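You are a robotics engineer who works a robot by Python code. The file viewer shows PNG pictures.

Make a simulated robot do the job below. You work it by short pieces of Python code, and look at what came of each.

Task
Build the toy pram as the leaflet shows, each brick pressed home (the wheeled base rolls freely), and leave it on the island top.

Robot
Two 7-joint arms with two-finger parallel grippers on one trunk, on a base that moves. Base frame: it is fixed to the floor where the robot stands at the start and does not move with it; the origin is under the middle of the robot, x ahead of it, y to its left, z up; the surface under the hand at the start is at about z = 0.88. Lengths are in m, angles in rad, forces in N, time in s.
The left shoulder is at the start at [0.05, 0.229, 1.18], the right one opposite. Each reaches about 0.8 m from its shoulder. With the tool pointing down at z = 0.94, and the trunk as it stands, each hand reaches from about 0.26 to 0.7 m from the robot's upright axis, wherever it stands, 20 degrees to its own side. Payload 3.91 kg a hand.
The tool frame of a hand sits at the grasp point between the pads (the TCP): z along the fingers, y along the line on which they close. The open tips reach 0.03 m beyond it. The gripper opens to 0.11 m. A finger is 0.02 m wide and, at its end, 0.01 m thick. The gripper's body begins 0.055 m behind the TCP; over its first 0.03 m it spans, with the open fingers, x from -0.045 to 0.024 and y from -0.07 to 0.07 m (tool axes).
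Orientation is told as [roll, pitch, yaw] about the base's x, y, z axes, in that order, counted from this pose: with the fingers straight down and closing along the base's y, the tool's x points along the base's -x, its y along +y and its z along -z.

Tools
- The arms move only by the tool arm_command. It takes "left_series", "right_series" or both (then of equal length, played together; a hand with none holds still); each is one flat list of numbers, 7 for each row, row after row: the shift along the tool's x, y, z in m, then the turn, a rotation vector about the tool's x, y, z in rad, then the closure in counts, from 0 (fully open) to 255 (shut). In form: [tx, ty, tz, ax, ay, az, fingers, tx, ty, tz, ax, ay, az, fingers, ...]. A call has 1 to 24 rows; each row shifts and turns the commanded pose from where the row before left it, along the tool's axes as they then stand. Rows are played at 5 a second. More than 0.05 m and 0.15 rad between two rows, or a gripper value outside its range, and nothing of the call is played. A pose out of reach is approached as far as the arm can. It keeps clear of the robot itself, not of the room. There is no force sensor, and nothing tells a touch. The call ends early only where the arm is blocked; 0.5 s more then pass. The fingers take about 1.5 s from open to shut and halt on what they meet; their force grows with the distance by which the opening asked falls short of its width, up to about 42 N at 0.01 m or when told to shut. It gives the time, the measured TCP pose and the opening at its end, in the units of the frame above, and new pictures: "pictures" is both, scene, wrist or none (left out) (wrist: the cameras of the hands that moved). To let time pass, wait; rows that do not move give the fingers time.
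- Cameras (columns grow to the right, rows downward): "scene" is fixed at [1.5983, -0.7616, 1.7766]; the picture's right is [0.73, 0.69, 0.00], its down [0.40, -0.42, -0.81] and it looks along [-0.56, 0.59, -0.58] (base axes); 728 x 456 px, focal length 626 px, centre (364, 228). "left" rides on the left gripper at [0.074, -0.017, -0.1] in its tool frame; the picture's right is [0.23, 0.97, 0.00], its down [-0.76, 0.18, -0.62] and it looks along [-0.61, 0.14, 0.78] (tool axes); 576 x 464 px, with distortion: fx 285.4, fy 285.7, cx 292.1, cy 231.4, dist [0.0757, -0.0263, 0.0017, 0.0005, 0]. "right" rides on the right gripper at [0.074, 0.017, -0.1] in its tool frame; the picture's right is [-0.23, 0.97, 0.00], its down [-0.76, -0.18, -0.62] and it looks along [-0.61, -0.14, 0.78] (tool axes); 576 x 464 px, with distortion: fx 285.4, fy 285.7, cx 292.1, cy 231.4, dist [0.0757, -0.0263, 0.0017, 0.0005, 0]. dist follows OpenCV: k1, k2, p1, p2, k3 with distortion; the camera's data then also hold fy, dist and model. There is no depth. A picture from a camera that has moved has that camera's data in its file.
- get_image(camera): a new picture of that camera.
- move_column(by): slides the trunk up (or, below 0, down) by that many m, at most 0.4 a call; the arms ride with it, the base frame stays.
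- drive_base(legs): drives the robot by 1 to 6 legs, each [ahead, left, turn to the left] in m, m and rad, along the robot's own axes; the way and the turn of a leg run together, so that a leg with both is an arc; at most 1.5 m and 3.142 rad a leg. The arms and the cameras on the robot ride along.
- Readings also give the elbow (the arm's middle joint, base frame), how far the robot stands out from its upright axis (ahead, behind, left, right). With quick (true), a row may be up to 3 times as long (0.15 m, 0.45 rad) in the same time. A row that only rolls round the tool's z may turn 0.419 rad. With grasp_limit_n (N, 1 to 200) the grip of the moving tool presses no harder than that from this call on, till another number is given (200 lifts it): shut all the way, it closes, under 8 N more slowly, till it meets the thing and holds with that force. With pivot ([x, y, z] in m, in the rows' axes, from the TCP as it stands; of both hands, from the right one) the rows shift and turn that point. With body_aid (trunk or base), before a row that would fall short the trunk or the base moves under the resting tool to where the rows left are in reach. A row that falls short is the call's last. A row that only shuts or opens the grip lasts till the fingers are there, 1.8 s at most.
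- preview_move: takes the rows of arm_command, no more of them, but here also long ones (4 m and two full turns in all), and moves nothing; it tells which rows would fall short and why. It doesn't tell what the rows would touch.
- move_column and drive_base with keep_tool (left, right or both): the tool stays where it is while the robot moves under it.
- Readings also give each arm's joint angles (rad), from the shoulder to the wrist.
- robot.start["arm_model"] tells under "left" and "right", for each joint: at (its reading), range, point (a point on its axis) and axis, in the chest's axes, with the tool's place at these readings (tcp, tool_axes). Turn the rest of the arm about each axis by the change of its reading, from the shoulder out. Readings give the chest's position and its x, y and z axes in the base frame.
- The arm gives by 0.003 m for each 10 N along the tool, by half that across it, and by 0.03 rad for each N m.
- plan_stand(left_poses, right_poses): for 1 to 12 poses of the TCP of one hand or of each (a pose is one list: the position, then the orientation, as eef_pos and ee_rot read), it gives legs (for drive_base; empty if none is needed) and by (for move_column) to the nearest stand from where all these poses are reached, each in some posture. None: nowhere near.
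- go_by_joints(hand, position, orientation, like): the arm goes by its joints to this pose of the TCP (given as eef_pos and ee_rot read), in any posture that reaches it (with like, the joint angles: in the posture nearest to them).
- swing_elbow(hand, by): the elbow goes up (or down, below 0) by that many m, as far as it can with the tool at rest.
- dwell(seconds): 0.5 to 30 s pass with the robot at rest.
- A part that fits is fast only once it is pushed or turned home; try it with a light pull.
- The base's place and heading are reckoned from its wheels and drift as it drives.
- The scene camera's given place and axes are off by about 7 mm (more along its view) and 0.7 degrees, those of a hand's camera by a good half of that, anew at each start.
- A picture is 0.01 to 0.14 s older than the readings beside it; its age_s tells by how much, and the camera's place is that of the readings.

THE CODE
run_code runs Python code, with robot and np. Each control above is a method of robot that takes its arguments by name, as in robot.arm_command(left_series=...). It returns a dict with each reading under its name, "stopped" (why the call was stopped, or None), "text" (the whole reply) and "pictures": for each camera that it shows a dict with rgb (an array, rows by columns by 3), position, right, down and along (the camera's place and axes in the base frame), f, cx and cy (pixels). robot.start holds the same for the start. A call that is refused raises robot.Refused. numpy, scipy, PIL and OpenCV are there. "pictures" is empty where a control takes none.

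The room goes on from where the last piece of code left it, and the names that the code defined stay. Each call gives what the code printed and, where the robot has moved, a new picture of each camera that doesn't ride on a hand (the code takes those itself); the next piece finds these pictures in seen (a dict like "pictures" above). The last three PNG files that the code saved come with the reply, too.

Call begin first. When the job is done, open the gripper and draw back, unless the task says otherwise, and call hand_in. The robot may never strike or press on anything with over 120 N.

Request:
begin()

```text
The code runs in /workdir/runs/start0.
time: 0.0
left_eef_pos: [0.3946, 0.1359, 1.2018]
left_ee_rot: [0.0, -0.001, 0.001]
left_opening: 0.11
left_joint angles: [1.876, 0.614, -1.257, 1.784, -1.196, 1.979, -1.852]
left_elbow: [0.301, 0.3943, 1.2648]
right_eef_pos: [0.3909, -0.1447, 1.2104]
right_ee_rot: [-0.001, -0.001, -0.002]
right_opening: 0.1099
right_joint angles: [1.878, 0.632, -1.229, 1.784, -1.183, 2.011, -1.857]
right_elbow: [0.297, -0.397, 1.2647]
trunk travel left (down, up): [-0.4, 0.103]
robot x, y, heading: [-0.0009, -0.0016, 0.002]
stands out: [0.439, 0.295, 0.459, 0.465]
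chest position: [0.0001, -0.0004, 1.1798]
chest axes: [[1.0, 0.0, 0.0], [0.0, 1.0, 0.0], [0.0, 0.0, 1.0]]
at 0 s; pictures: scene
```

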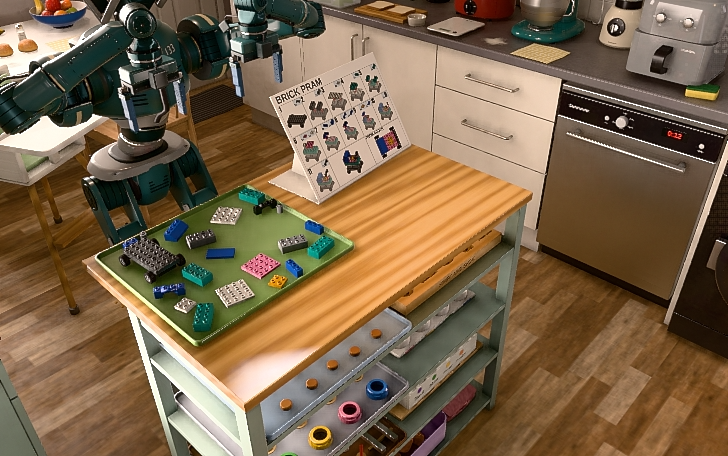

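```python
from PIL import Image
import cv2, json
print({k:v for k,v in robot.start.items() if k not in ('pictures',)})
def save(p,name,s=1):
    im=Image.fromarray(p['rgb'] if isinstance(p,dict) else p)
    if s!=1: im=im.resize((int(im.width*s),int(im.height*s)),Image.LANCZOS)
    im.save(name)
for c in ['left','right','scene']:
    r=robot.get_image(camera=c)
    p=r['pictures'][c]
    print({k:v for k,v in p.items() if k!='rgb'})
    save(p,c+'.png',2)
```

```text
{'stopped': None, 'text': 'time: 0.0\nleft_eef_pos: [0.3946, 0.1359, 1.2018]\nleft_ee_rot: [0.0, -0.001, 0.001]\nleft_opening: 0.11\nleft_joint angles: [1.876, 0.614, -1.257, 1.784, -1.196, 1.979, -1.852]\nleft_elbow: [0.301, 0.3943, 1.2648]\nright_eef_pos: [0.3909, -0.1447, 1.2104]\nright_ee_rot: [-0.001, -0.001, -0.002]\nright_opening: 0.1099\nright_joint angles: [1.878, 0.632, -1.229, 1.784, -1.183, 2.011, -1.857]\nright_elbow: [0.297, -0.397, 1.2647]\ntrunk travel left (down, up): [-0.4, 0.103]\nrobot x, y, heading: [-0.0009, -0.0016, 0.002]\nstands out: [0.439, 0.295, 0.459, 0.465]\nchest position: [0.0001, -0.0004, 1.1798]\nchest axes: [[1.0, 0.0, 0.0], [0.0, 1.0, 0.0], [0.0, 0.0, 1.0]]', 'time': 0.0, 'left_eef_pos': [0.3946, 0.1359, 1.2018], 'left_ee_rot': [0.0, -0.001, 0.001], 'left_opening': 0.11, 'left_joint angles': [1.876, 0.614, -1.257, 1.784, -1.196, 1.979, -1.852], 'left_elbow': [0.301, 0.3943, 1.2648], 'right_eef_pos': [0.3909, -0.1447, 1.2104], 'right_ee_rot': [-0.001, -0.001, -0.002], 'right_opening': 0.1099, 'right_joint angles': [1.878, 0.632, -1.229, 1.784, -1.183, 2.011, -1.857], 'right_elbow': [0.297, -0.397, 1.2647], 'trunk travel left (down, up)': [-0.4, 0.103], 'robot x, y, heading': [-0.0009, -0.0016, 0.002], 'stands out': [0.439, 0.295, 0.459, 0.465], 'chest position': [0.0001, -0.0004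, 1.1798], 'chest axes': [[1.0, 0.0, 0.0], [0.0, 1.0, 0.0], [0.0, 0.0, 1.0]], 'arm_model': {'left': {'at': [1.87658, 0.61488, -1.25594, 1.78408, -1.19503, 1.97938, -1.85162], 'range': [[-1.15192, 2.96706], [-0.40143, 2.56563], [-2.56563, 2.56563], [0.03491, 2.51327], [-2.86234, 2.86234], [-2.00713, 2.00713], [-3.00197, 3.00197]], 'point': [[0.05, 0.1646, 0.0], [0.05, 0.229, 0.0], [0.1224, 0.2827, 0.0229], [0.3001, 0.3923, 0.0855], [0.3416, 0.3157, 0.1304], [0.3937, 0.1359, 0.2116], [0.3937, 0.1359, 0.1566]], 'axis': [[0.0, -1.0, 0.0], [-0.3011, 0.0, 0.9536], [-0.7789, -0.5769, -0.2459], [0.4567, -0.2529, -0.8529], [-0.2552, 0.8812, -0.3979], [0.9604, 0.2787, 0.0012], [-0.0014, 0.0004, 1.0]], 'slides': [False, False, False, False, False, False, False], 'tcp': [0.3939, 0.1359, 0.0216], 'tool_axes': [[-1.0, -0.0016, -0.0014], [-0.0016, 1.0, -0.0004], [0.0014, -0.0004, -1.0]]}, 'right': {'at': [1.87797, 0.63111, -1.22819, 1.78338, -1.18316, 2.00992, -1.85651], 'range': [[-1.15192, 2.96706], [-0.40143, 2.56563], [-2.56563, 2.56563], [0.03491, 2.51327], [-2.86234, 2.86234], [-2.00713, 2.00713], [-3.00197, 3.00197]], 'point': [[0.05, -0.1646, 0.0], [0.05, -0.229, 0.0], [0.1216, -0.2839, 0.0227], [0.2971, -0.3967, 0.0855], [0.3386, -0.3217, 0.1332], [0.3908, -0.1447, 0.22], [0.3908, -0.1446, 0.165]], 'axis': [[0.0, -1.0, 0.0], [0.3024, 0.0, -0.9532], [0.7696, -0.59, 0.2442], [-0.4738, -0.2712, 0.8379], [0.2561, 0.8679, 0.4257], [-0.9592, 0.2829, 0.0004], [-0.0002, 0.0007, -1.0]], 'slides': [False, False, False, False, False, False, False], 'tcp': [0.3908, -0.1445, 0.03], 'tool_axes': [[-1.0, 0.0011, 0.0002], [0.0011, 1.0, 0.0007], [-0.0002, 0.0007, -1.0]]}}}
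{'position': array([0.3185, 0.1192, 1.3012]), 'right': array([-2.305e-01,  9.731e-01, -4.000e-04]), 'down': array([0.7607, 0.1804, 0.6236]), 'along': array([ 0.6069,  0.1434, -0.7818]), 'f': 285.4, 'cx': 292.1, 'cy': 231.4, 'fy': 285.7, 'dist': array([ 0.0757, -0.0263,  0.0017,  0.0005,  0.    ]), 'model': 'radial', 'age_s': 0.042}
{'position': array([ 0.3181, -0.1253,  1.3104]), 'right': array([0.2279, 0.9737, 0.0018]), 'down': array([ 0.7609, -0.1792,  0.6235]), 'along': array([ 0.6075, -0.1407, -0.7818]), 'f': 285.4, 'cx': 292.1, 'cy': 231.4, 'fy': 285.7, 'dist': array([ 0.0757, -0.0263,  0.0017,  0.0005,  0.    ]), 'model': 'radial', 'age_s': 0.025}
{'position': array([ 1.5983, -0.7616,  1.7766]), 'right': array([0.7277, 0.6859, 0.    ]), 'down': array([ 0.3975, -0.4217, -0.815 ]), 'along': array([-0.559 ,  0.5931, -0.5795]), 'f': 626.4, 'cx': 364.0, 'cy': 228.0, 'age_s': 0.084}
at 0 s; pictures: left.png, right.png, scene.png
```

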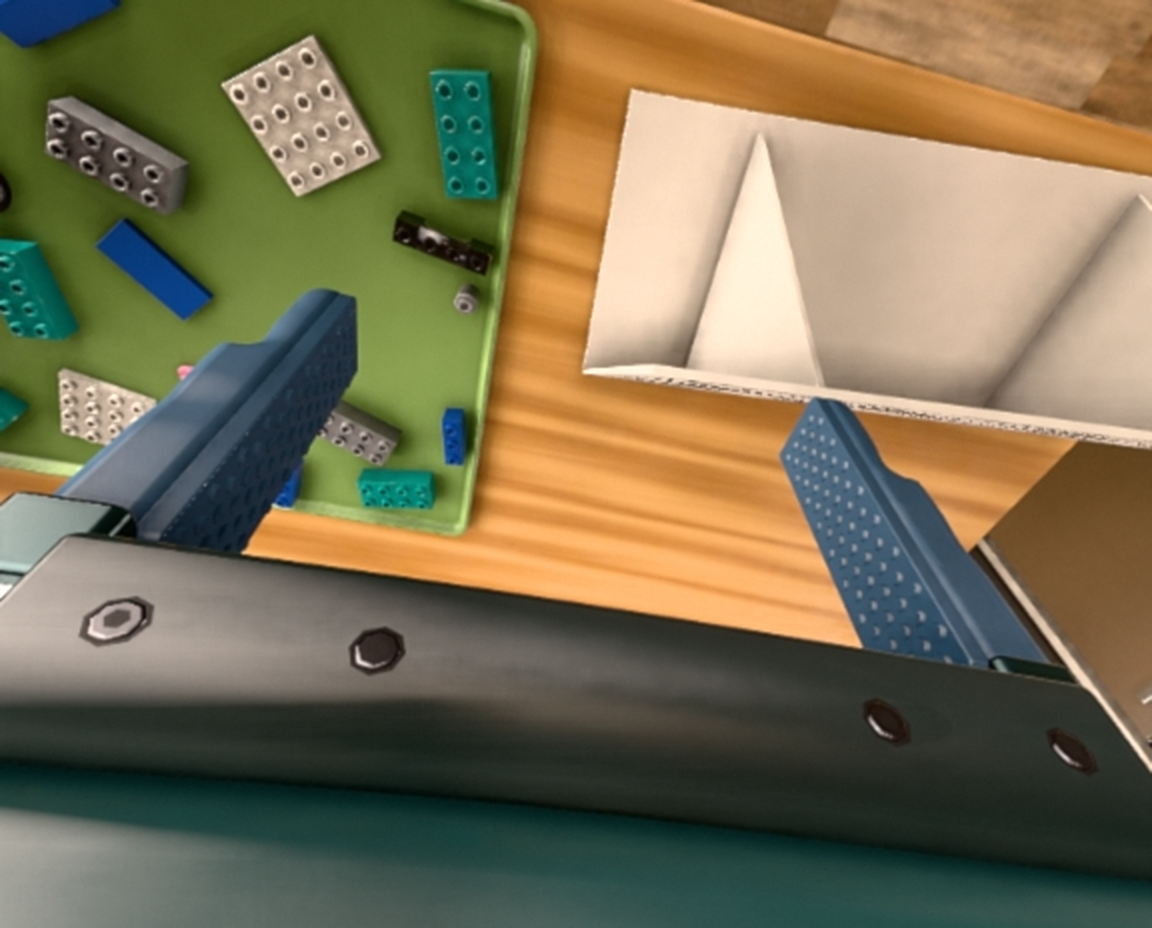

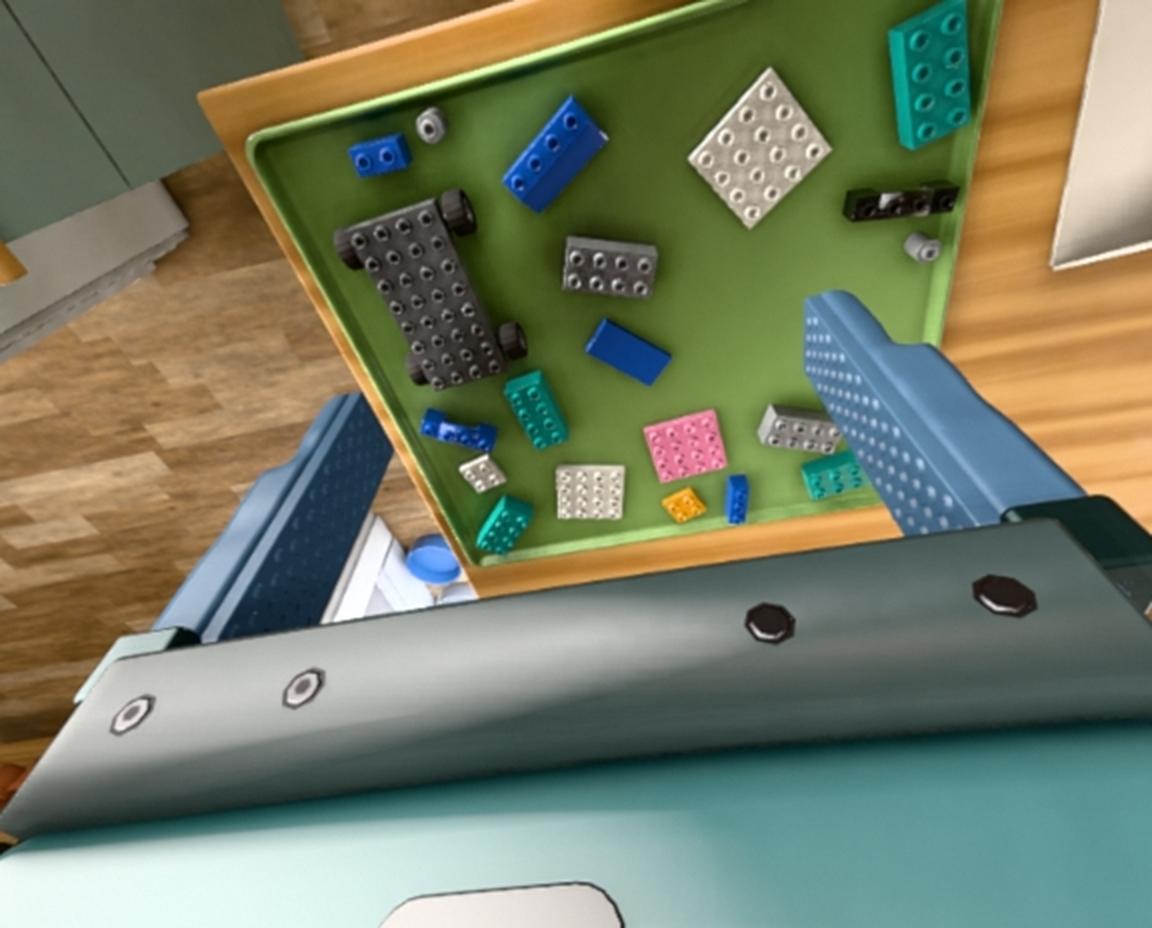

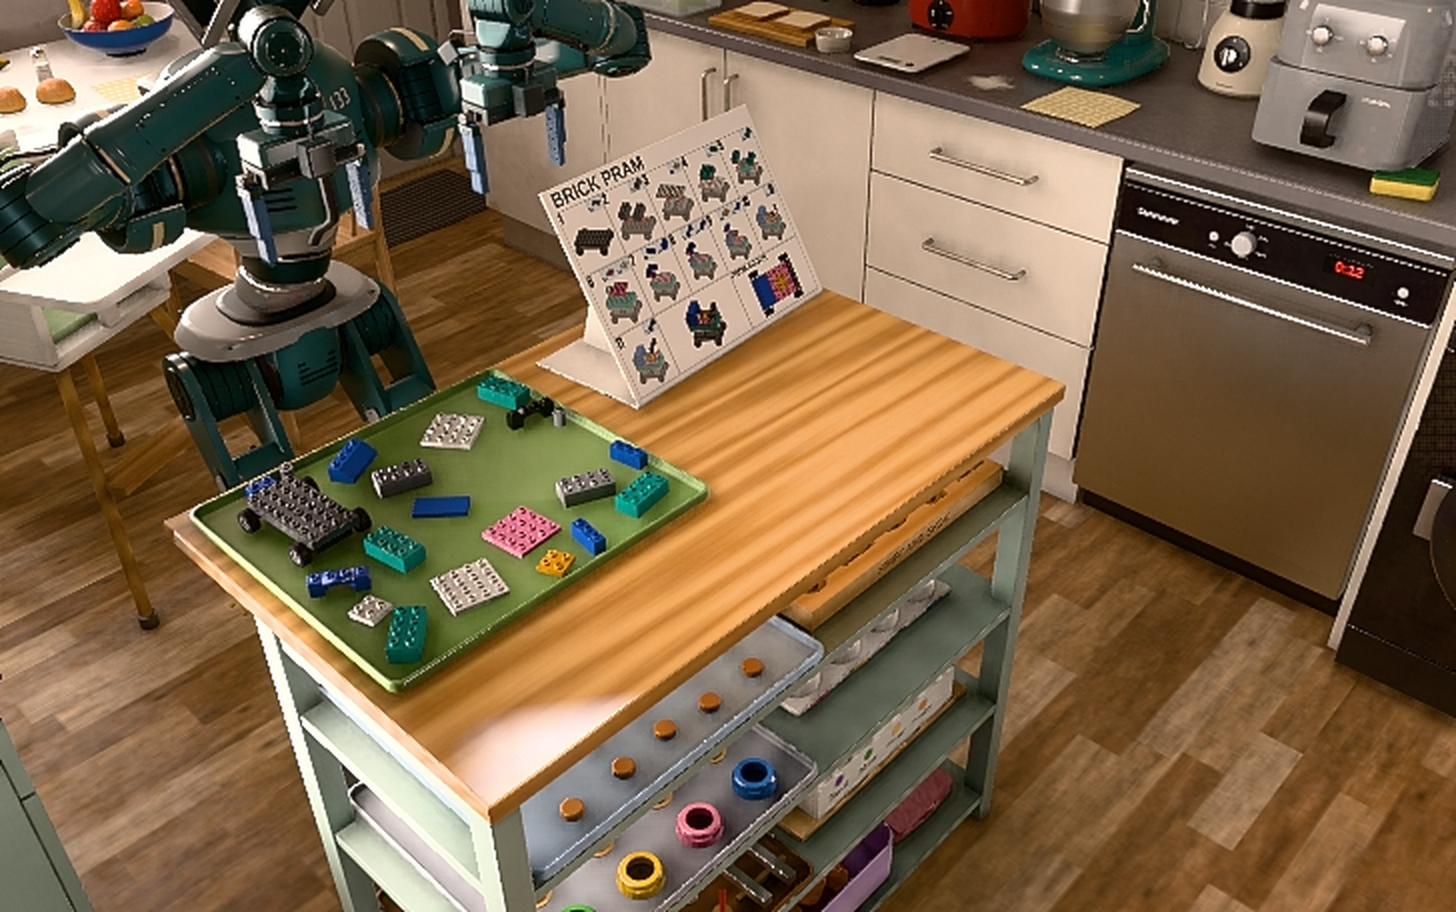

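```python
from scipy.spatial.transform import Rotation as Rot
np.set_printoptions(precision=4,suppress=True,linewidth=150)
R0=np.diag([-1.,1,-1])
def Rof(rpy): return Rot.from_euler('xyz',rpy).as_matrix()@R0
def rpyof(R): return Rot.from_matrix(R@R0.T).as_euler('xyz')
def Kof(p):
    return np.array([[p['f'],0,p['cx']],[0,p.get('fy',p['f']),p['cy']],[0,0,1.]]), np.array(p.get('dist',np.zeros(5)),float)
def Rc(p):
    M=np.array([p['right'],p['down'],p['along']]).T
    u,s,vt=np.linalg.svd(M); return u@vt
def ray(p,uv):
    K,d=Kof(p)
    n=cv2.undistortPoints(np.array(uv,float).reshape(-1,1,2),K,d).reshape(-1,2)
    v=np.c_[n,np.ones(len(n))]@Rc(p).T
    return v
def onz(p,uv,z):
    v=ray(p,uv); o=np.array(p['position'])
    return o+v*((z-o[2])/v[:,2])[:,None]
def proj(p,X):
    K,d=Kof(p); X=np.array(X,float).reshape(-1,3)
    Xc=(X-np.array(p['position']))@Rc(p)
    return cv2.projectPoints(Xc,np.zeros(3),np.zeros(3),K,d)[0].reshape(-1,2)
def tri(obs):
    A=np.zeros((3,3));b=np.zeros(3)
    for p,uv in obs:
        v=ray(p,uv)[0];v/=np.linalg.norm(v);M=np.eye(3)-np.outer(v,v);A+=M;b+=M@np.array(p['position'])
    return np.linalg.solve(A,b)
P0={c:robot.get_image(camera=c)['pictures'][c] for c in ['left','right','scene']}
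S=P0['scene']
print('table',onz(S,np.array([[166,523],[492,812],[1064,384],[826,290]])/2,0.88))
print('tray',onz(S,np.array([[190,515],[396,688],[710,490],[497,369]])/2,0.89))
print('leaf',onz(S,np.array([[538,363],[637,408],[823,290]])/2,0.88))
print(tri([(S,np.array([637,408])/2),(P0['left'],np.array([584,372])/2)]))
print(tri([(S,np.array([166,523])/2),(P0['right'],np.array([199,95])/2)]))
print(tri([(P0['left'],np.array([314,36])/2),(P0['right'],np.array([770,68])/2)]))
print(tri([(P0['left'],np.array([298,196])/2),(P0['right'],np.array([751,228])/2)]))
print(tri([(P0['left'],np.array([223,84])/2),(P0['right'],np.array([688,158])/2)]))
print(tri([(P0['left'],np.array([381,157])/2),(P0['right'],np.array([832,148])/2)]))
save(S['rgb'][40:215,255:425],'leaf.png',6)
```

```text
table [[ 0.3548 -0.3834  0.88  ]
 [ 0.9537 -0.3813  0.88  ]
 [ 0.9474  0.5872  0.88  ]
 [ 0.5434  0.5745  0.88  ]]
tray [[ 0.3746 -0.3617  0.89  ]
 [ 0.7751 -0.3571  0.89  ]
 [ 0.775   0.081   0.89  ]
 [ 0.3762  0.0792  0.89  ]]
leaf [[0.391  0.1373 0.88  ]
 [0.5728 0.1532 0.88  ]
 [0.5401 0.5713 0.88  ]]
[0.5565 0.1724 0.8656]
[ 0.3164 -0.3766  0.8567]
[ 0.3753 -0.0249  0.8897]
[ 0.4635 -0.0399  0.8927]
[ 0.411  -0.0773  0.8906]
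[0.4271 0.012  0.8917]
at 0 s; pictures: leaf.png
```

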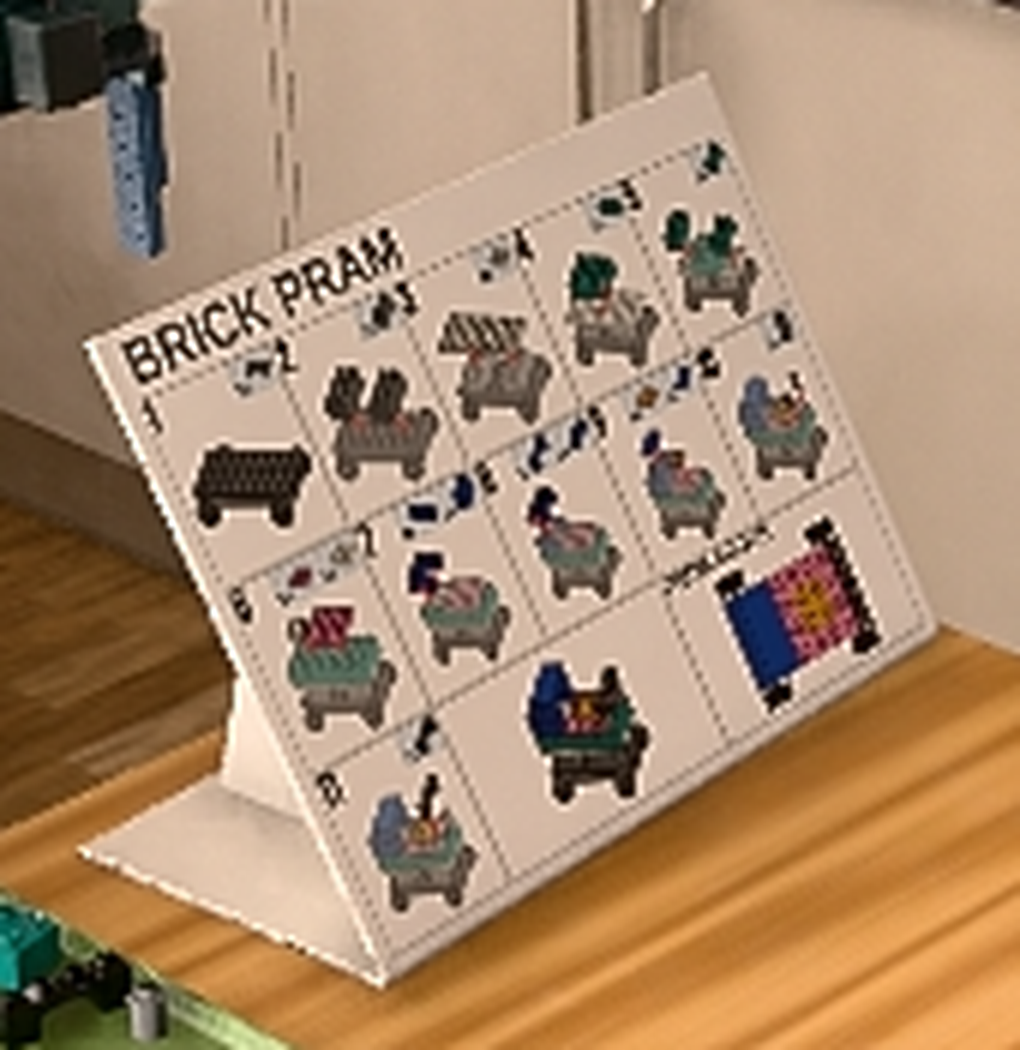

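```python
def onplane(p,uv,P,n):
    v=ray(p,uv); o=np.array(p['position'])
    return o+v*(((P-o)@n)/(v@n))[:,None]
A=np.array([0.565,0.160,0.88]);B=np.array([0.535,0.575,0.88])
L=P0['left']
# corner of the leaflet's top seen in left cam?
for uv in [(584,372),(660,366),(640,372)]:
    print(tri([(S,np.array([540,192])/2),(L,np.array(uv)/2)]))
print(onz(L,np.array([[631,90],[584,372],[1150,176]])/2,0.882))
n=np.cross(B-A,np.array(L['position'])-A); n/=np.linalg.norm(n); print(n)
print(onplane(S,np.array([[540,192],[745,105],[637,408],[823,290]])/2,A,n))
ST=robot.start
def rd():
    global ST
    ST=robot.get_image(camera='scene'); return ST
r=rd(); print(r.keys())
poses=[[0.62,0.25,1.10,0,0.45,3.14],[0.62,0.45,1.10,0,0.45,3.14]]
print(Rof(poses[0][3:]))
print(robot.plan_stand(left_poses=poses)['text'])
```

```text
[0.4139 0.145  1.1338]
[0.4031 0.1627 1.1292]
[0.4069 0.158  1.1309]
[[0.3553 0.1569 0.882 ]
 [0.5499 0.1737 0.882 ]
 [0.3282 0.4969 0.882 ]]
[0.8588 0.0621 0.5086]
[[0.4148 0.1497 1.1348]
 [0.3866 0.5603 1.1324]
 [0.5678 0.1577 0.8756]
 [0.5367 0.5757 0.8771]]
dict_keys(['stopped', 'text', 'taken', 'pictures'])
[[ 0.9004 -0.0016  0.435 ]
 [-0.0014 -1.     -0.0007]
 [ 0.435   0.     -0.9004]]
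legs: [[0.075, 0.0, 0.0]]
by: 0.0
at 0 s; pictures: scene
```

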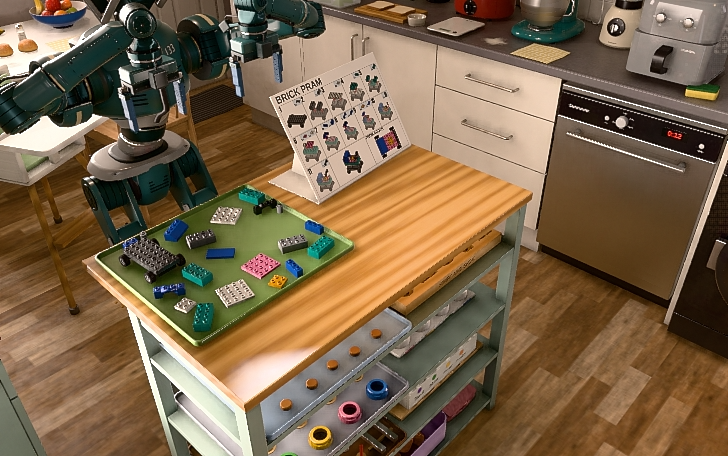

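```python
GR={'left':0,'right':0}
def upd(r):
    global ST
    if 'left_eef_pos' in r: ST=r
    return r
ST=robot.start
def pose(h): return np.array(ST[h+'_eef_pos']),Rof(ST[h+'_ee_rot'])
def mkrows(p0,R0_,p1,R1,g,step=0.04,astep=0.13,n=None):
    rv=Rot.from_matrix(R0_.T@R1).as_rotvec()
    d=np.array(p1)-p0
    if n is None: n=max(1,int(np.ceil(np.linalg.norm(d)/step)),int(np.ceil(np.linalg.norm(rv)/astep)))
    rows=[];R=R0_.copy();dR=Rot.from_rotvec(rv/n).as_matrix()
    for i in range(n):
        rows.append(list(R.T@d/n)+list(rv/n)+[g]); R=R@dR
    return rows
def flat(rows): return [float(x) for r in rows for x in r]
def play(h,rows,**kw):
    for i in range(0,len(rows),24):
        r=upd(robot.arm_command(**{h+'_series':flat(rows[i:i+24])},**kw))
        if r['stopped']: print('STOPPED',r['stopped']); break
    return r
def mv(h,p=None,R=None,g=None,step=0.04,astep=0.13,n=None,**kw):
    p0,Ra=pose(h)
    if p is None: p=p0
    if R is None: R=Ra
    R=np.array(R,float)
    if R.shape==(3,): R=Rof(R)
    if g is not None: GR[h]=g
    return play(h,mkrows(p0,Ra,p,R,GR[h],step,astep,n),**kw)
def prev(h,*ps):
    p0,Ra=pose(h);rows=[]
    for p,R in ps:
        R=np.array(R,float)
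        if R.shape==(3,): R=Rof(R)
        rows+=mkrows(p0,Ra,p,R,GR[h],0.3,0.8); p0,Ra=np.array(p,float),R
    t=robot.preview_move(**{h+'_series':flat(rows)})['text']; print(t); return t
def show(h=None):
    for k in ([h] if h else ['left','right']):
        print(k,ST[k+'_eef_pos'],ST[k+'_ee_rot'],'open',ST[k+'_opening'],'J',ST[k+'_joint angles'],'elb',ST[k+'_elbow'])
    print('t',ST['time'],'chest',ST['chest position'],'base',ST['robot x, y, heading'])
def shot(h):
    p=robot.get_image(camera=h)['pictures'][h]
    if h!='scene':
        p['tcp'],p['R']=pose(h); p['hand']=h
    return p
r=upd(robot.move_column(by=0.09)); show()
prev('left',([0.42,0.2,1.29],[0,0,1.57]),([0.52,0.27,1.22],[0,0,3.14]),([0.56,0.27,1.15],[0,-0.45,3.14]),([0.55,0.27,1.08],[0,-0.45,3.14]),([0.54,0.45,1.08],[0,-0.45,3.14]))
```

```text
left [0.3956, 0.1361, 1.2906] [0.0, 0.0, 0.001] open 0.11 J [1.88, 0.614, -1.258, 1.782, -1.194, 1.979, -1.854] elb [0.3005, 0.394, 1.3562]
right [0.3903, -0.1448, 1.2984] [-0.001, -0.001, -0.002] open 0.1099 J [1.881, 0.632, -1.232, 1.782, -1.18, 2.009, -1.857] elb [0.2991, -0.3966, 1.3548]
t 1.7 chest [0.0, 0.0008, 1.2691] base [-0.0009, -0.0016, 0.002]
every row is in reach
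at 2 s; pictures: scene
```

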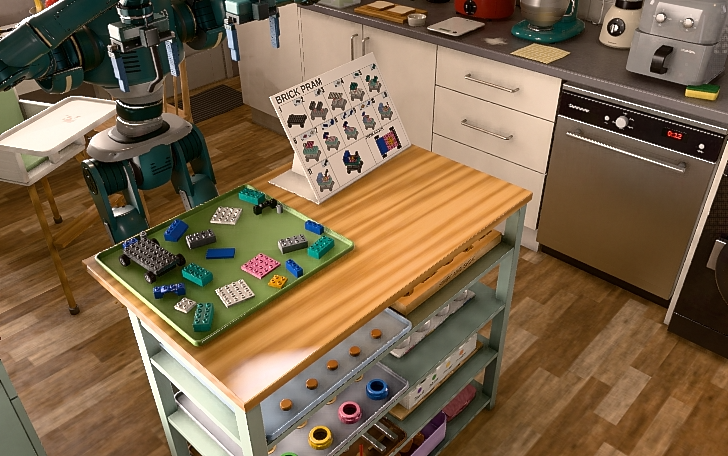

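```python
mv('left',[0.42,0.2,1.29],[0,0,1.57]); mv('left',[0.52,0.27,1.23],[0,0,3.14]); mv('left',[0.56,0.29,1.15],[0,-0.45,3.14]); show('left')
p=shot('left'); save(p,'a.png',2)
```

```text
left [0.561, 0.2872, 1.1503] [0.001, -0.46, 3.14] open 0.11 J [1.773, 0.323, -2.063, 0.513, -1.04, 1.993, 0.145] elb [0.3452, 0.3108, 1.3232]
t 9.2 chest [0.0002, -0.0002, 1.2702] base [-0.0009, -0.0016, 0.002]
at 9 s; pictures: scene, a.png
```

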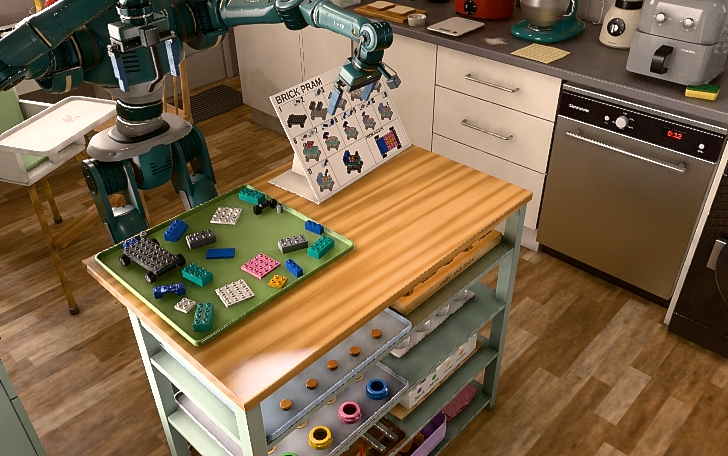

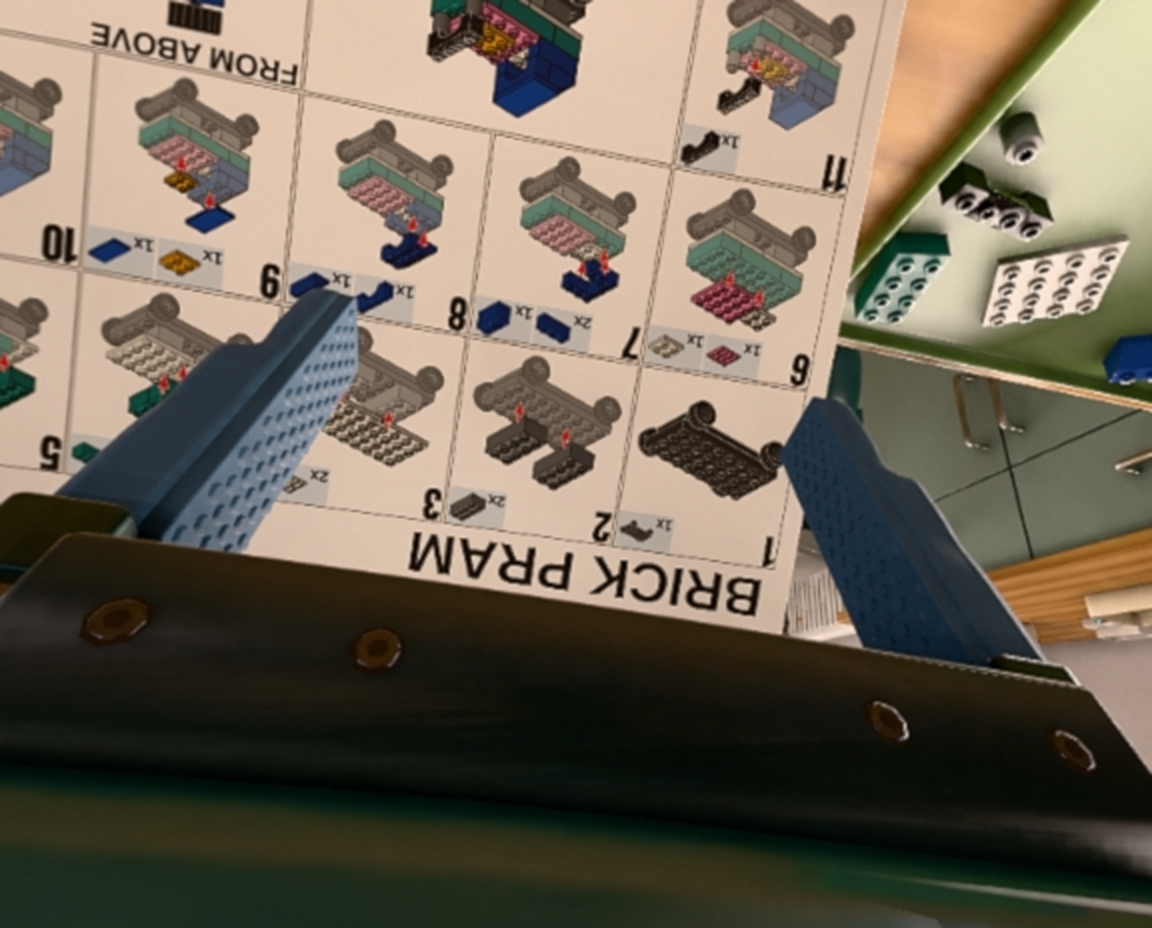

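```python
LP=[p]
mv('left',[0.535,0.25,1.12],[0,-0.45,3.14]); show('left')
p=shot('left'); LP.append(p)
sift=cv2.SIFT_create()
def handmask(p):
    m=np.full(p['rgb'].shape[:2],255,np.uint8)
    if p['hand']=='left':
        for poly in ([(0,490),(50,490),(215,338),(260,335),(310,283),(362,290),(362,375),(255,548),(855,640),(775,455),(810,392),(850,400),(890,465),(925,478),(1040,650),(1152,690),(1152,928),(0,928)],):
            cv2.fillPoly(m,[np.array(poly)//2],0)
    else:
        cv2.fillPoly(m,[np.array([(0,820),(95,660),(150,622),(245,480),(285,460),(325,395),(365,388),(400,455),(325,618),(898,530),(800,375),(800,295),(848,287),(895,338),(942,342),(1085,490),(1152,490),(1152,928),(0,928)])//2],0)
    return m
def match(a,b):
    ga=[cv2.resize(cv2.cvtColor(x['rgb'],cv2.COLOR_RGB2GRAY),None,fx=2,fy=2,interpolation=cv2.INTER_CUBIC) for x in (a,b)]
    ms=[cv2.resize(handmask(x),None,fx=2,fy=2,interpolation=cv2.INTER_NEAREST) for x in (a,b)]
    (k1,d1),(k2,d2)=[sift.detectAndCompute(g,m) for g,m in zip(ga,ms)]
    M=cv2.BFMatcher().knnMatch(d1,d2,k=2)
    M=[m for m,n_ in M if m.distance<0.7*n_.distance]
    return (np.array([k1[m.queryIdx].pt for m in M])-0.5)/2,(np.array([k2[m.trainIdx].pt for m in M])-0.5)/2
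u1,u2=match(LP[0],LP[1])
X=np.array([tri([(LP[0],a),(LP[1],b)]) for a,b in zip(u1,u2)])
d=(X-A)@n
ok=(abs(d)<0.03)&(X[:,1]>0.16)
print(len(X),ok.sum(),np.percentile(d[ok],[10,50,90]))
save(p,'a.png',2)
```

```text
left [0.5358, 0.2508, 1.1195] [-0.001, -0.447, 3.138] open 0.11 J [1.798, 0.429, -2.059, 0.885, -0.997, 1.827, 0.377] elb [0.3337, 0.3409, 1.3293]
t 10.0 chest [0.0001, 0.0, 1.2738] base [-0.0009, -0.0016, 0.002]
651 348 [-0.0044 -0.0022  0.0013]
at 10 s; pictures: scene, a.png
```

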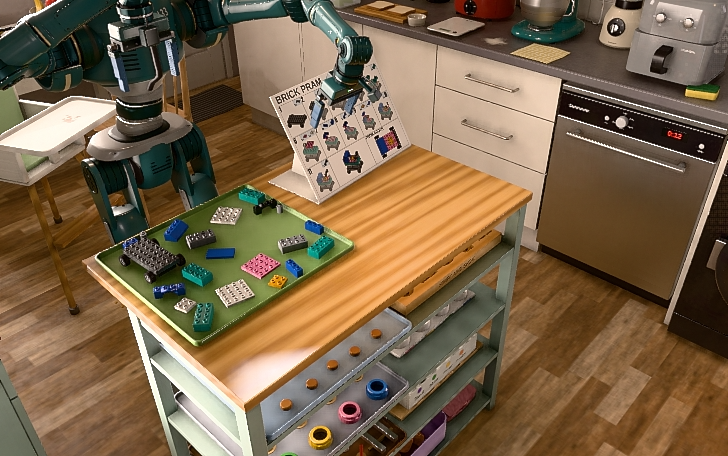

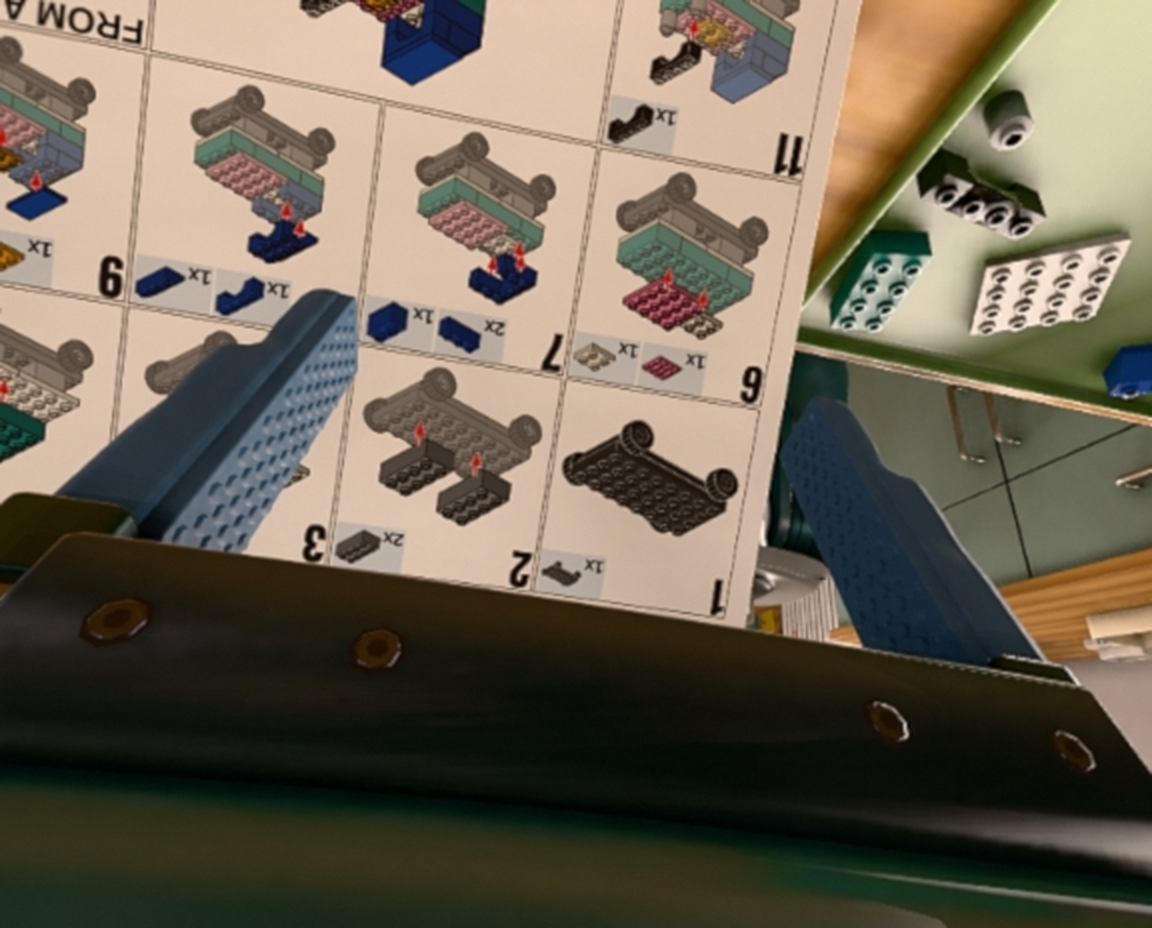

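```python
Xo=X[ok]
for it in range(3):
    c=Xo.mean(0); nn=np.linalg.svd(Xo-c)[2][2]; nn*=np.sign(nn@n); e=(Xo-c)@nn; Xo=Xo[abs(e)<2.5*e.std()]
print(nn,(A-c)@nn,(B-c)@nn,e.std())
eu=(B-A)/np.linalg.norm(B-A); eu-=n*(eu@n); eu/=np.linalg.norm(eu); ev=np.cross(n,eu); print(eu,ev)
A2=A-0.002*n
def rect(p,u0,u1,v0,v1,res=0.0002):
    us=np.arange(u0,u1,res);vs=np.arange(v1,v0,-res)
    U,V=np.meshgrid(us,vs)
    Xw=A2+U[...,None]*eu+V[...,None]*ev
    uv=fproj(p,Xw.reshape(-1,3)).reshape(U.shape+(2,)).astype(np.float32)
    return cv2.remap(p['rgb'],uv[...,0],uv[...,1],cv2.INTER_LANCZOS4)
def fproj(p,X):
    K,d=Kof(p); Xc=(np.asarray(X,float).reshape(-1,3)-np.array(p['position']))@Rc(p)
    x=Xc[:,0]/Xc[:,2];y=Xc[:,1]/Xc[:,2];r2=x*x+y*y
    r2c=np.minimum(r2,2.5)
    k=1+d[0]*r2c+d[1]*r2c*r2c
    xd=x*k+2*d[2]*x*y+d[3]*(r2+2*x*x); yd=y*k+d[2]*(r2+2*y*y)+2*d[3]*x*y
    return np.c_[K[0,0]*xd+K[0,2],K[1,1]*yd+K[1,2]]
save(rect(LP[0],-0.01,0.43,-0.01,0.31,0.0004),'a.png')
Rl=Rof([0,-0.3,np.pi+0.072])
def leafpose(u,v,dist=0.178):
    Pc=A2+u*eu+v*ev
    dr=Rl@np.array([-np.sin(0.45),0,np.cos(0.45)])
    cam=Pc+dr*dist/(dr@n)
    return cam-Rl@np.array([0.074,-0.005,-0.1])
for u,v in [(0.05,0.22),(0.21,0.22),(0.37,0.22),(0.37,0.135),(0.37,0.05),(0.05,0.05)]:
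    t=leafpose(u,v); print(t,(t+Rl@np.array([-0.01,0,0.03])-A2)@n,(t+Rl@np.array([-0.045,0,-0.055])-A2)@n)
prev('left',*[(leafpose(u,v),Rl) for u,v in [(0.05,0.22),(0.21,0.22),(0.37,0.22),(0.37,0.135),(0.33,0.05),(0.05,0.05)]])
```

```text
[0.8618 0.0775 0.5012] 0.0011949415493066344 0.007498330451561676 0.0013865424961351112
[-0.0721  0.9974  0.    ] [-0.5073 -0.0367  0.861 ]
[0.4746 0.1986 1.1305] 0.02528825074168942 0.06468672518401371
[0.4631 0.3582 1.1305] 0.025288250741689364 0.06468672518401367
[0.4516 0.5177 1.1305] 0.025288250741689323 0.06468672518401362
[0.4947 0.5209 1.0574] 0.025288250741689337 0.06468672518401365
[0.5378 0.524  0.9842] 0.025288250741689375 0.06468672518401378
[0.5609 0.2048 0.9842] 0.025288250741689448 0.06468672518401385
every row is in reach
at 10 s; pictures: scene, a.png
```

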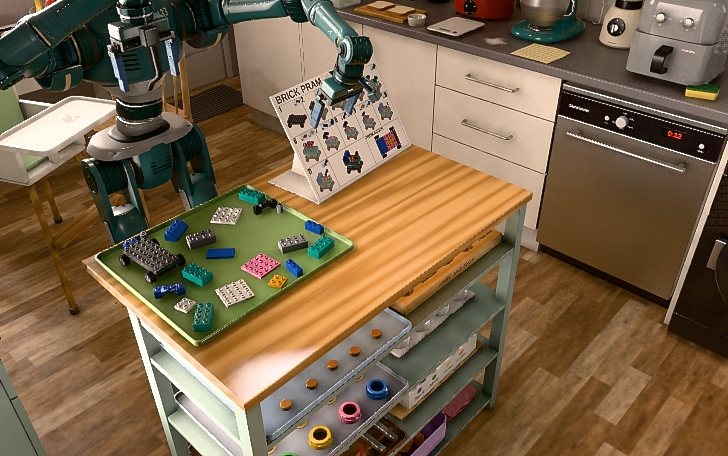

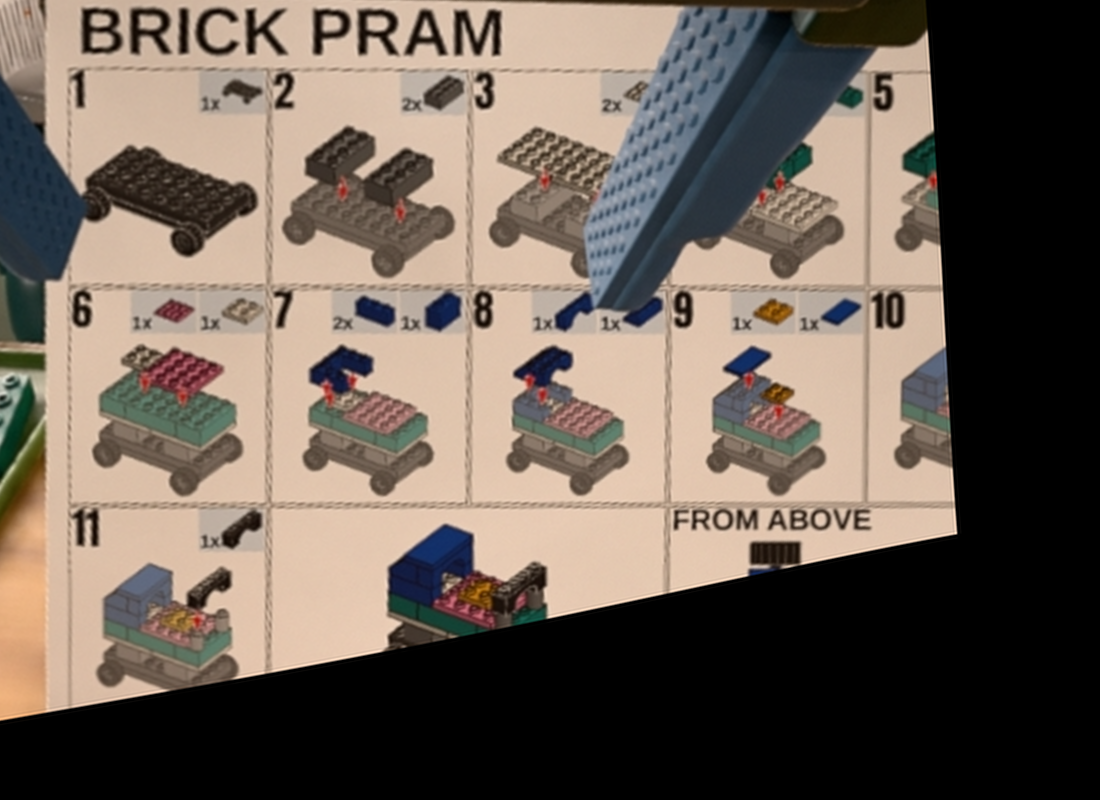

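```python
PAN={}
cells=[(1,0.058,0.235),(2,0.138,0.235),(3,0.218,0.235),(4,0.298,0.235),(5,0.378,0.235),(10,0.378,0.148),(9,0.298,0.148),(8,0.218,0.148),(7,0.138,0.148),(6,0.058,0.148),(11,0.058,0.064),(12,0.178,0.064),(13,0.338,0.064)]
for k,u,v in cells:
    r=mv('left',leafpose(u,v),Rl,step=0.03)
    if r['stopped']: break
    PAN[k]=shot('left')
    print(k,ST['left_eef_pos'],ST['left_elbow'])
def panel(k,res=0.00012):
    u,v=[(u,v) for kk,u,v in cells if kk==k][0]
    w=0.044 if k<12 else 0.06
    return rect(PAN[k],u-w,u+w,v-0.046,v+0.05,res)
save(np.hstack([panel(1),panel(2)]),'a.png');save(np.hstack([panel(3),panel(4)]),'b.png');save(np.hstack([panel(5),panel(6)]),'c.png')
```

```text
1 [0.465, 0.2072, 1.1425] [0.2916, 0.4018, 1.3676]
2 [0.4613, 0.2877, 1.1439] [0.2596, 0.442, 1.363]
3 [0.4551, 0.3622, 1.1446] [0.2296, 0.4678, 1.3548]
4 [0.4466, 0.4456, 1.1438] [0.2072, 0.4902, 1.3416]
5 [0.4446, 0.5264, 1.1429] [0.2074, 0.4934, 1.3393]
10 [0.4878, 0.5277, 1.069] [0.2569, 0.4581, 1.2991]
9 [0.4935, 0.4491, 1.0692] [0.2543, 0.4553, 1.315]
8 [0.5003, 0.3686, 1.0671] [0.2732, 0.4414, 1.3213]
7 [0.5045, 0.2908, 1.0696] [0.2941, 0.4112, 1.3239]
6 [0.5111, 0.2066, 1.0688] [0.3225, 0.3654, 1.3291]
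11 [0.5512, 0.214, 0.9948] [0.3461, 0.3271, 1.2739]
12 [0.5478, 0.3319, 0.9987] [0.3213, 0.3791, 1.2755]
13 [0.5317, 0.4895, 0.9949] [0.3132, 0.3898, 1.2404]
Traceback (most recent call last):
  File "code8", line 13, in <module>
    save(np.hstack([panel(1),panel(2)]),'a.png');save(np.hstack([panel(3),panel(4)]),'b.png');save(np.hstack([panel(5),panel(6)]),'c.png')
                                                                                                   ~~~~~~~~~^^^^^^^^^^^^^^^^^^^^^
ValueError: all the input array dimensions except for the concatenation axis must match exactly, but along dimension 0, the array at index 0 has size 800 and the array at index 1 has size 801
at 25 s; pictures: scene, a.png, b.png
```

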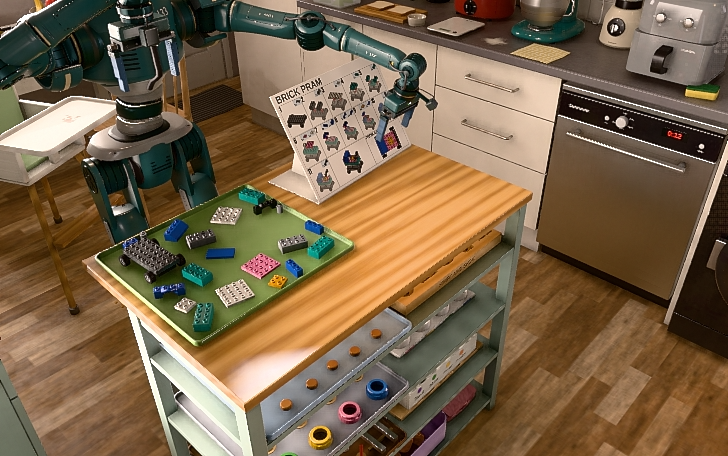

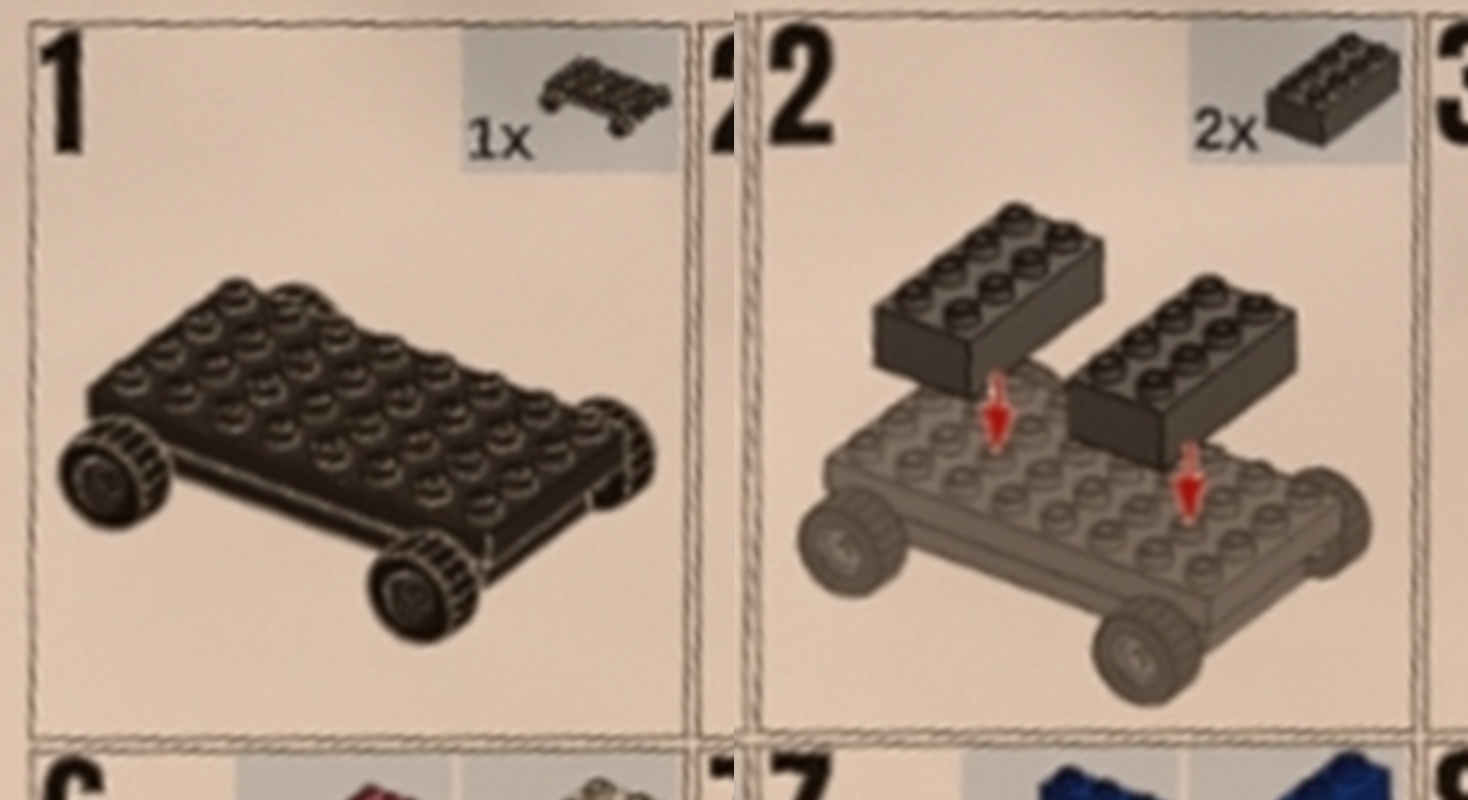

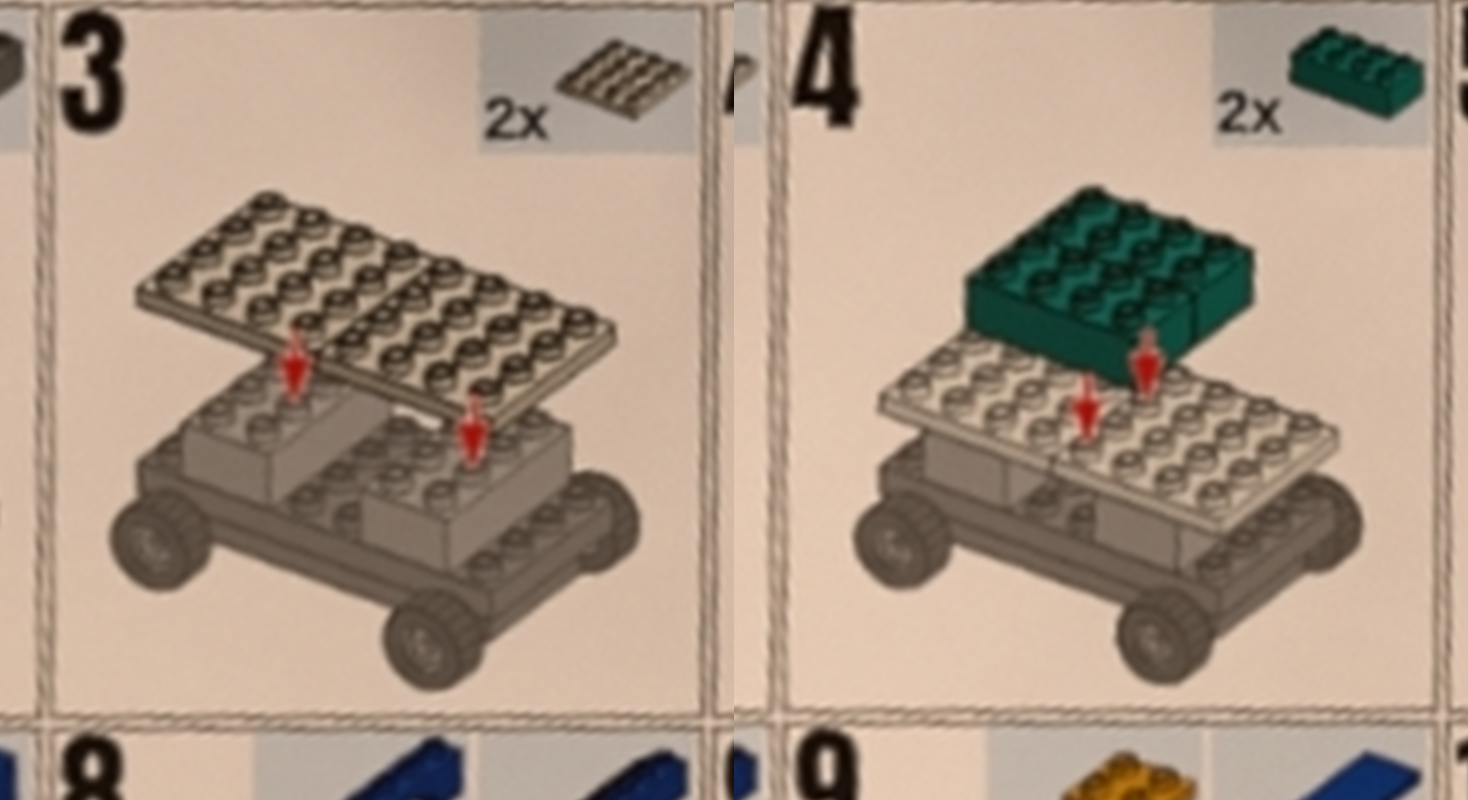

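```python
def hs(*ims):
    h=min(i.shape[0] for i in ims); return np.hstack([i[:h] for i in ims])
def vs(*ims):
    w=min(i.shape[1] for i in ims); return np.vstack([i[:,:w] for i in ims])
def gam(im,g=0.65): return (255*(im/255.)**g).astype(np.uint8)
def panel(k,res=0.00012):
    u,v=[(u,v) for kk,u,v in cells if kk==k][0]
    w=0.044 if k<12 else 0.05
    return gam(rect(PAN[k],u-w,u+w,v-0.044,v+0.055,res))
save(hs(panel(5),panel(6)),'a.png');save(hs(panel(7),panel(8)),'b.png');save(hs(panel(9),panel(10)),'c.png')
```

```text
at 25 s; pictures: a.png, b.png, c.png
```

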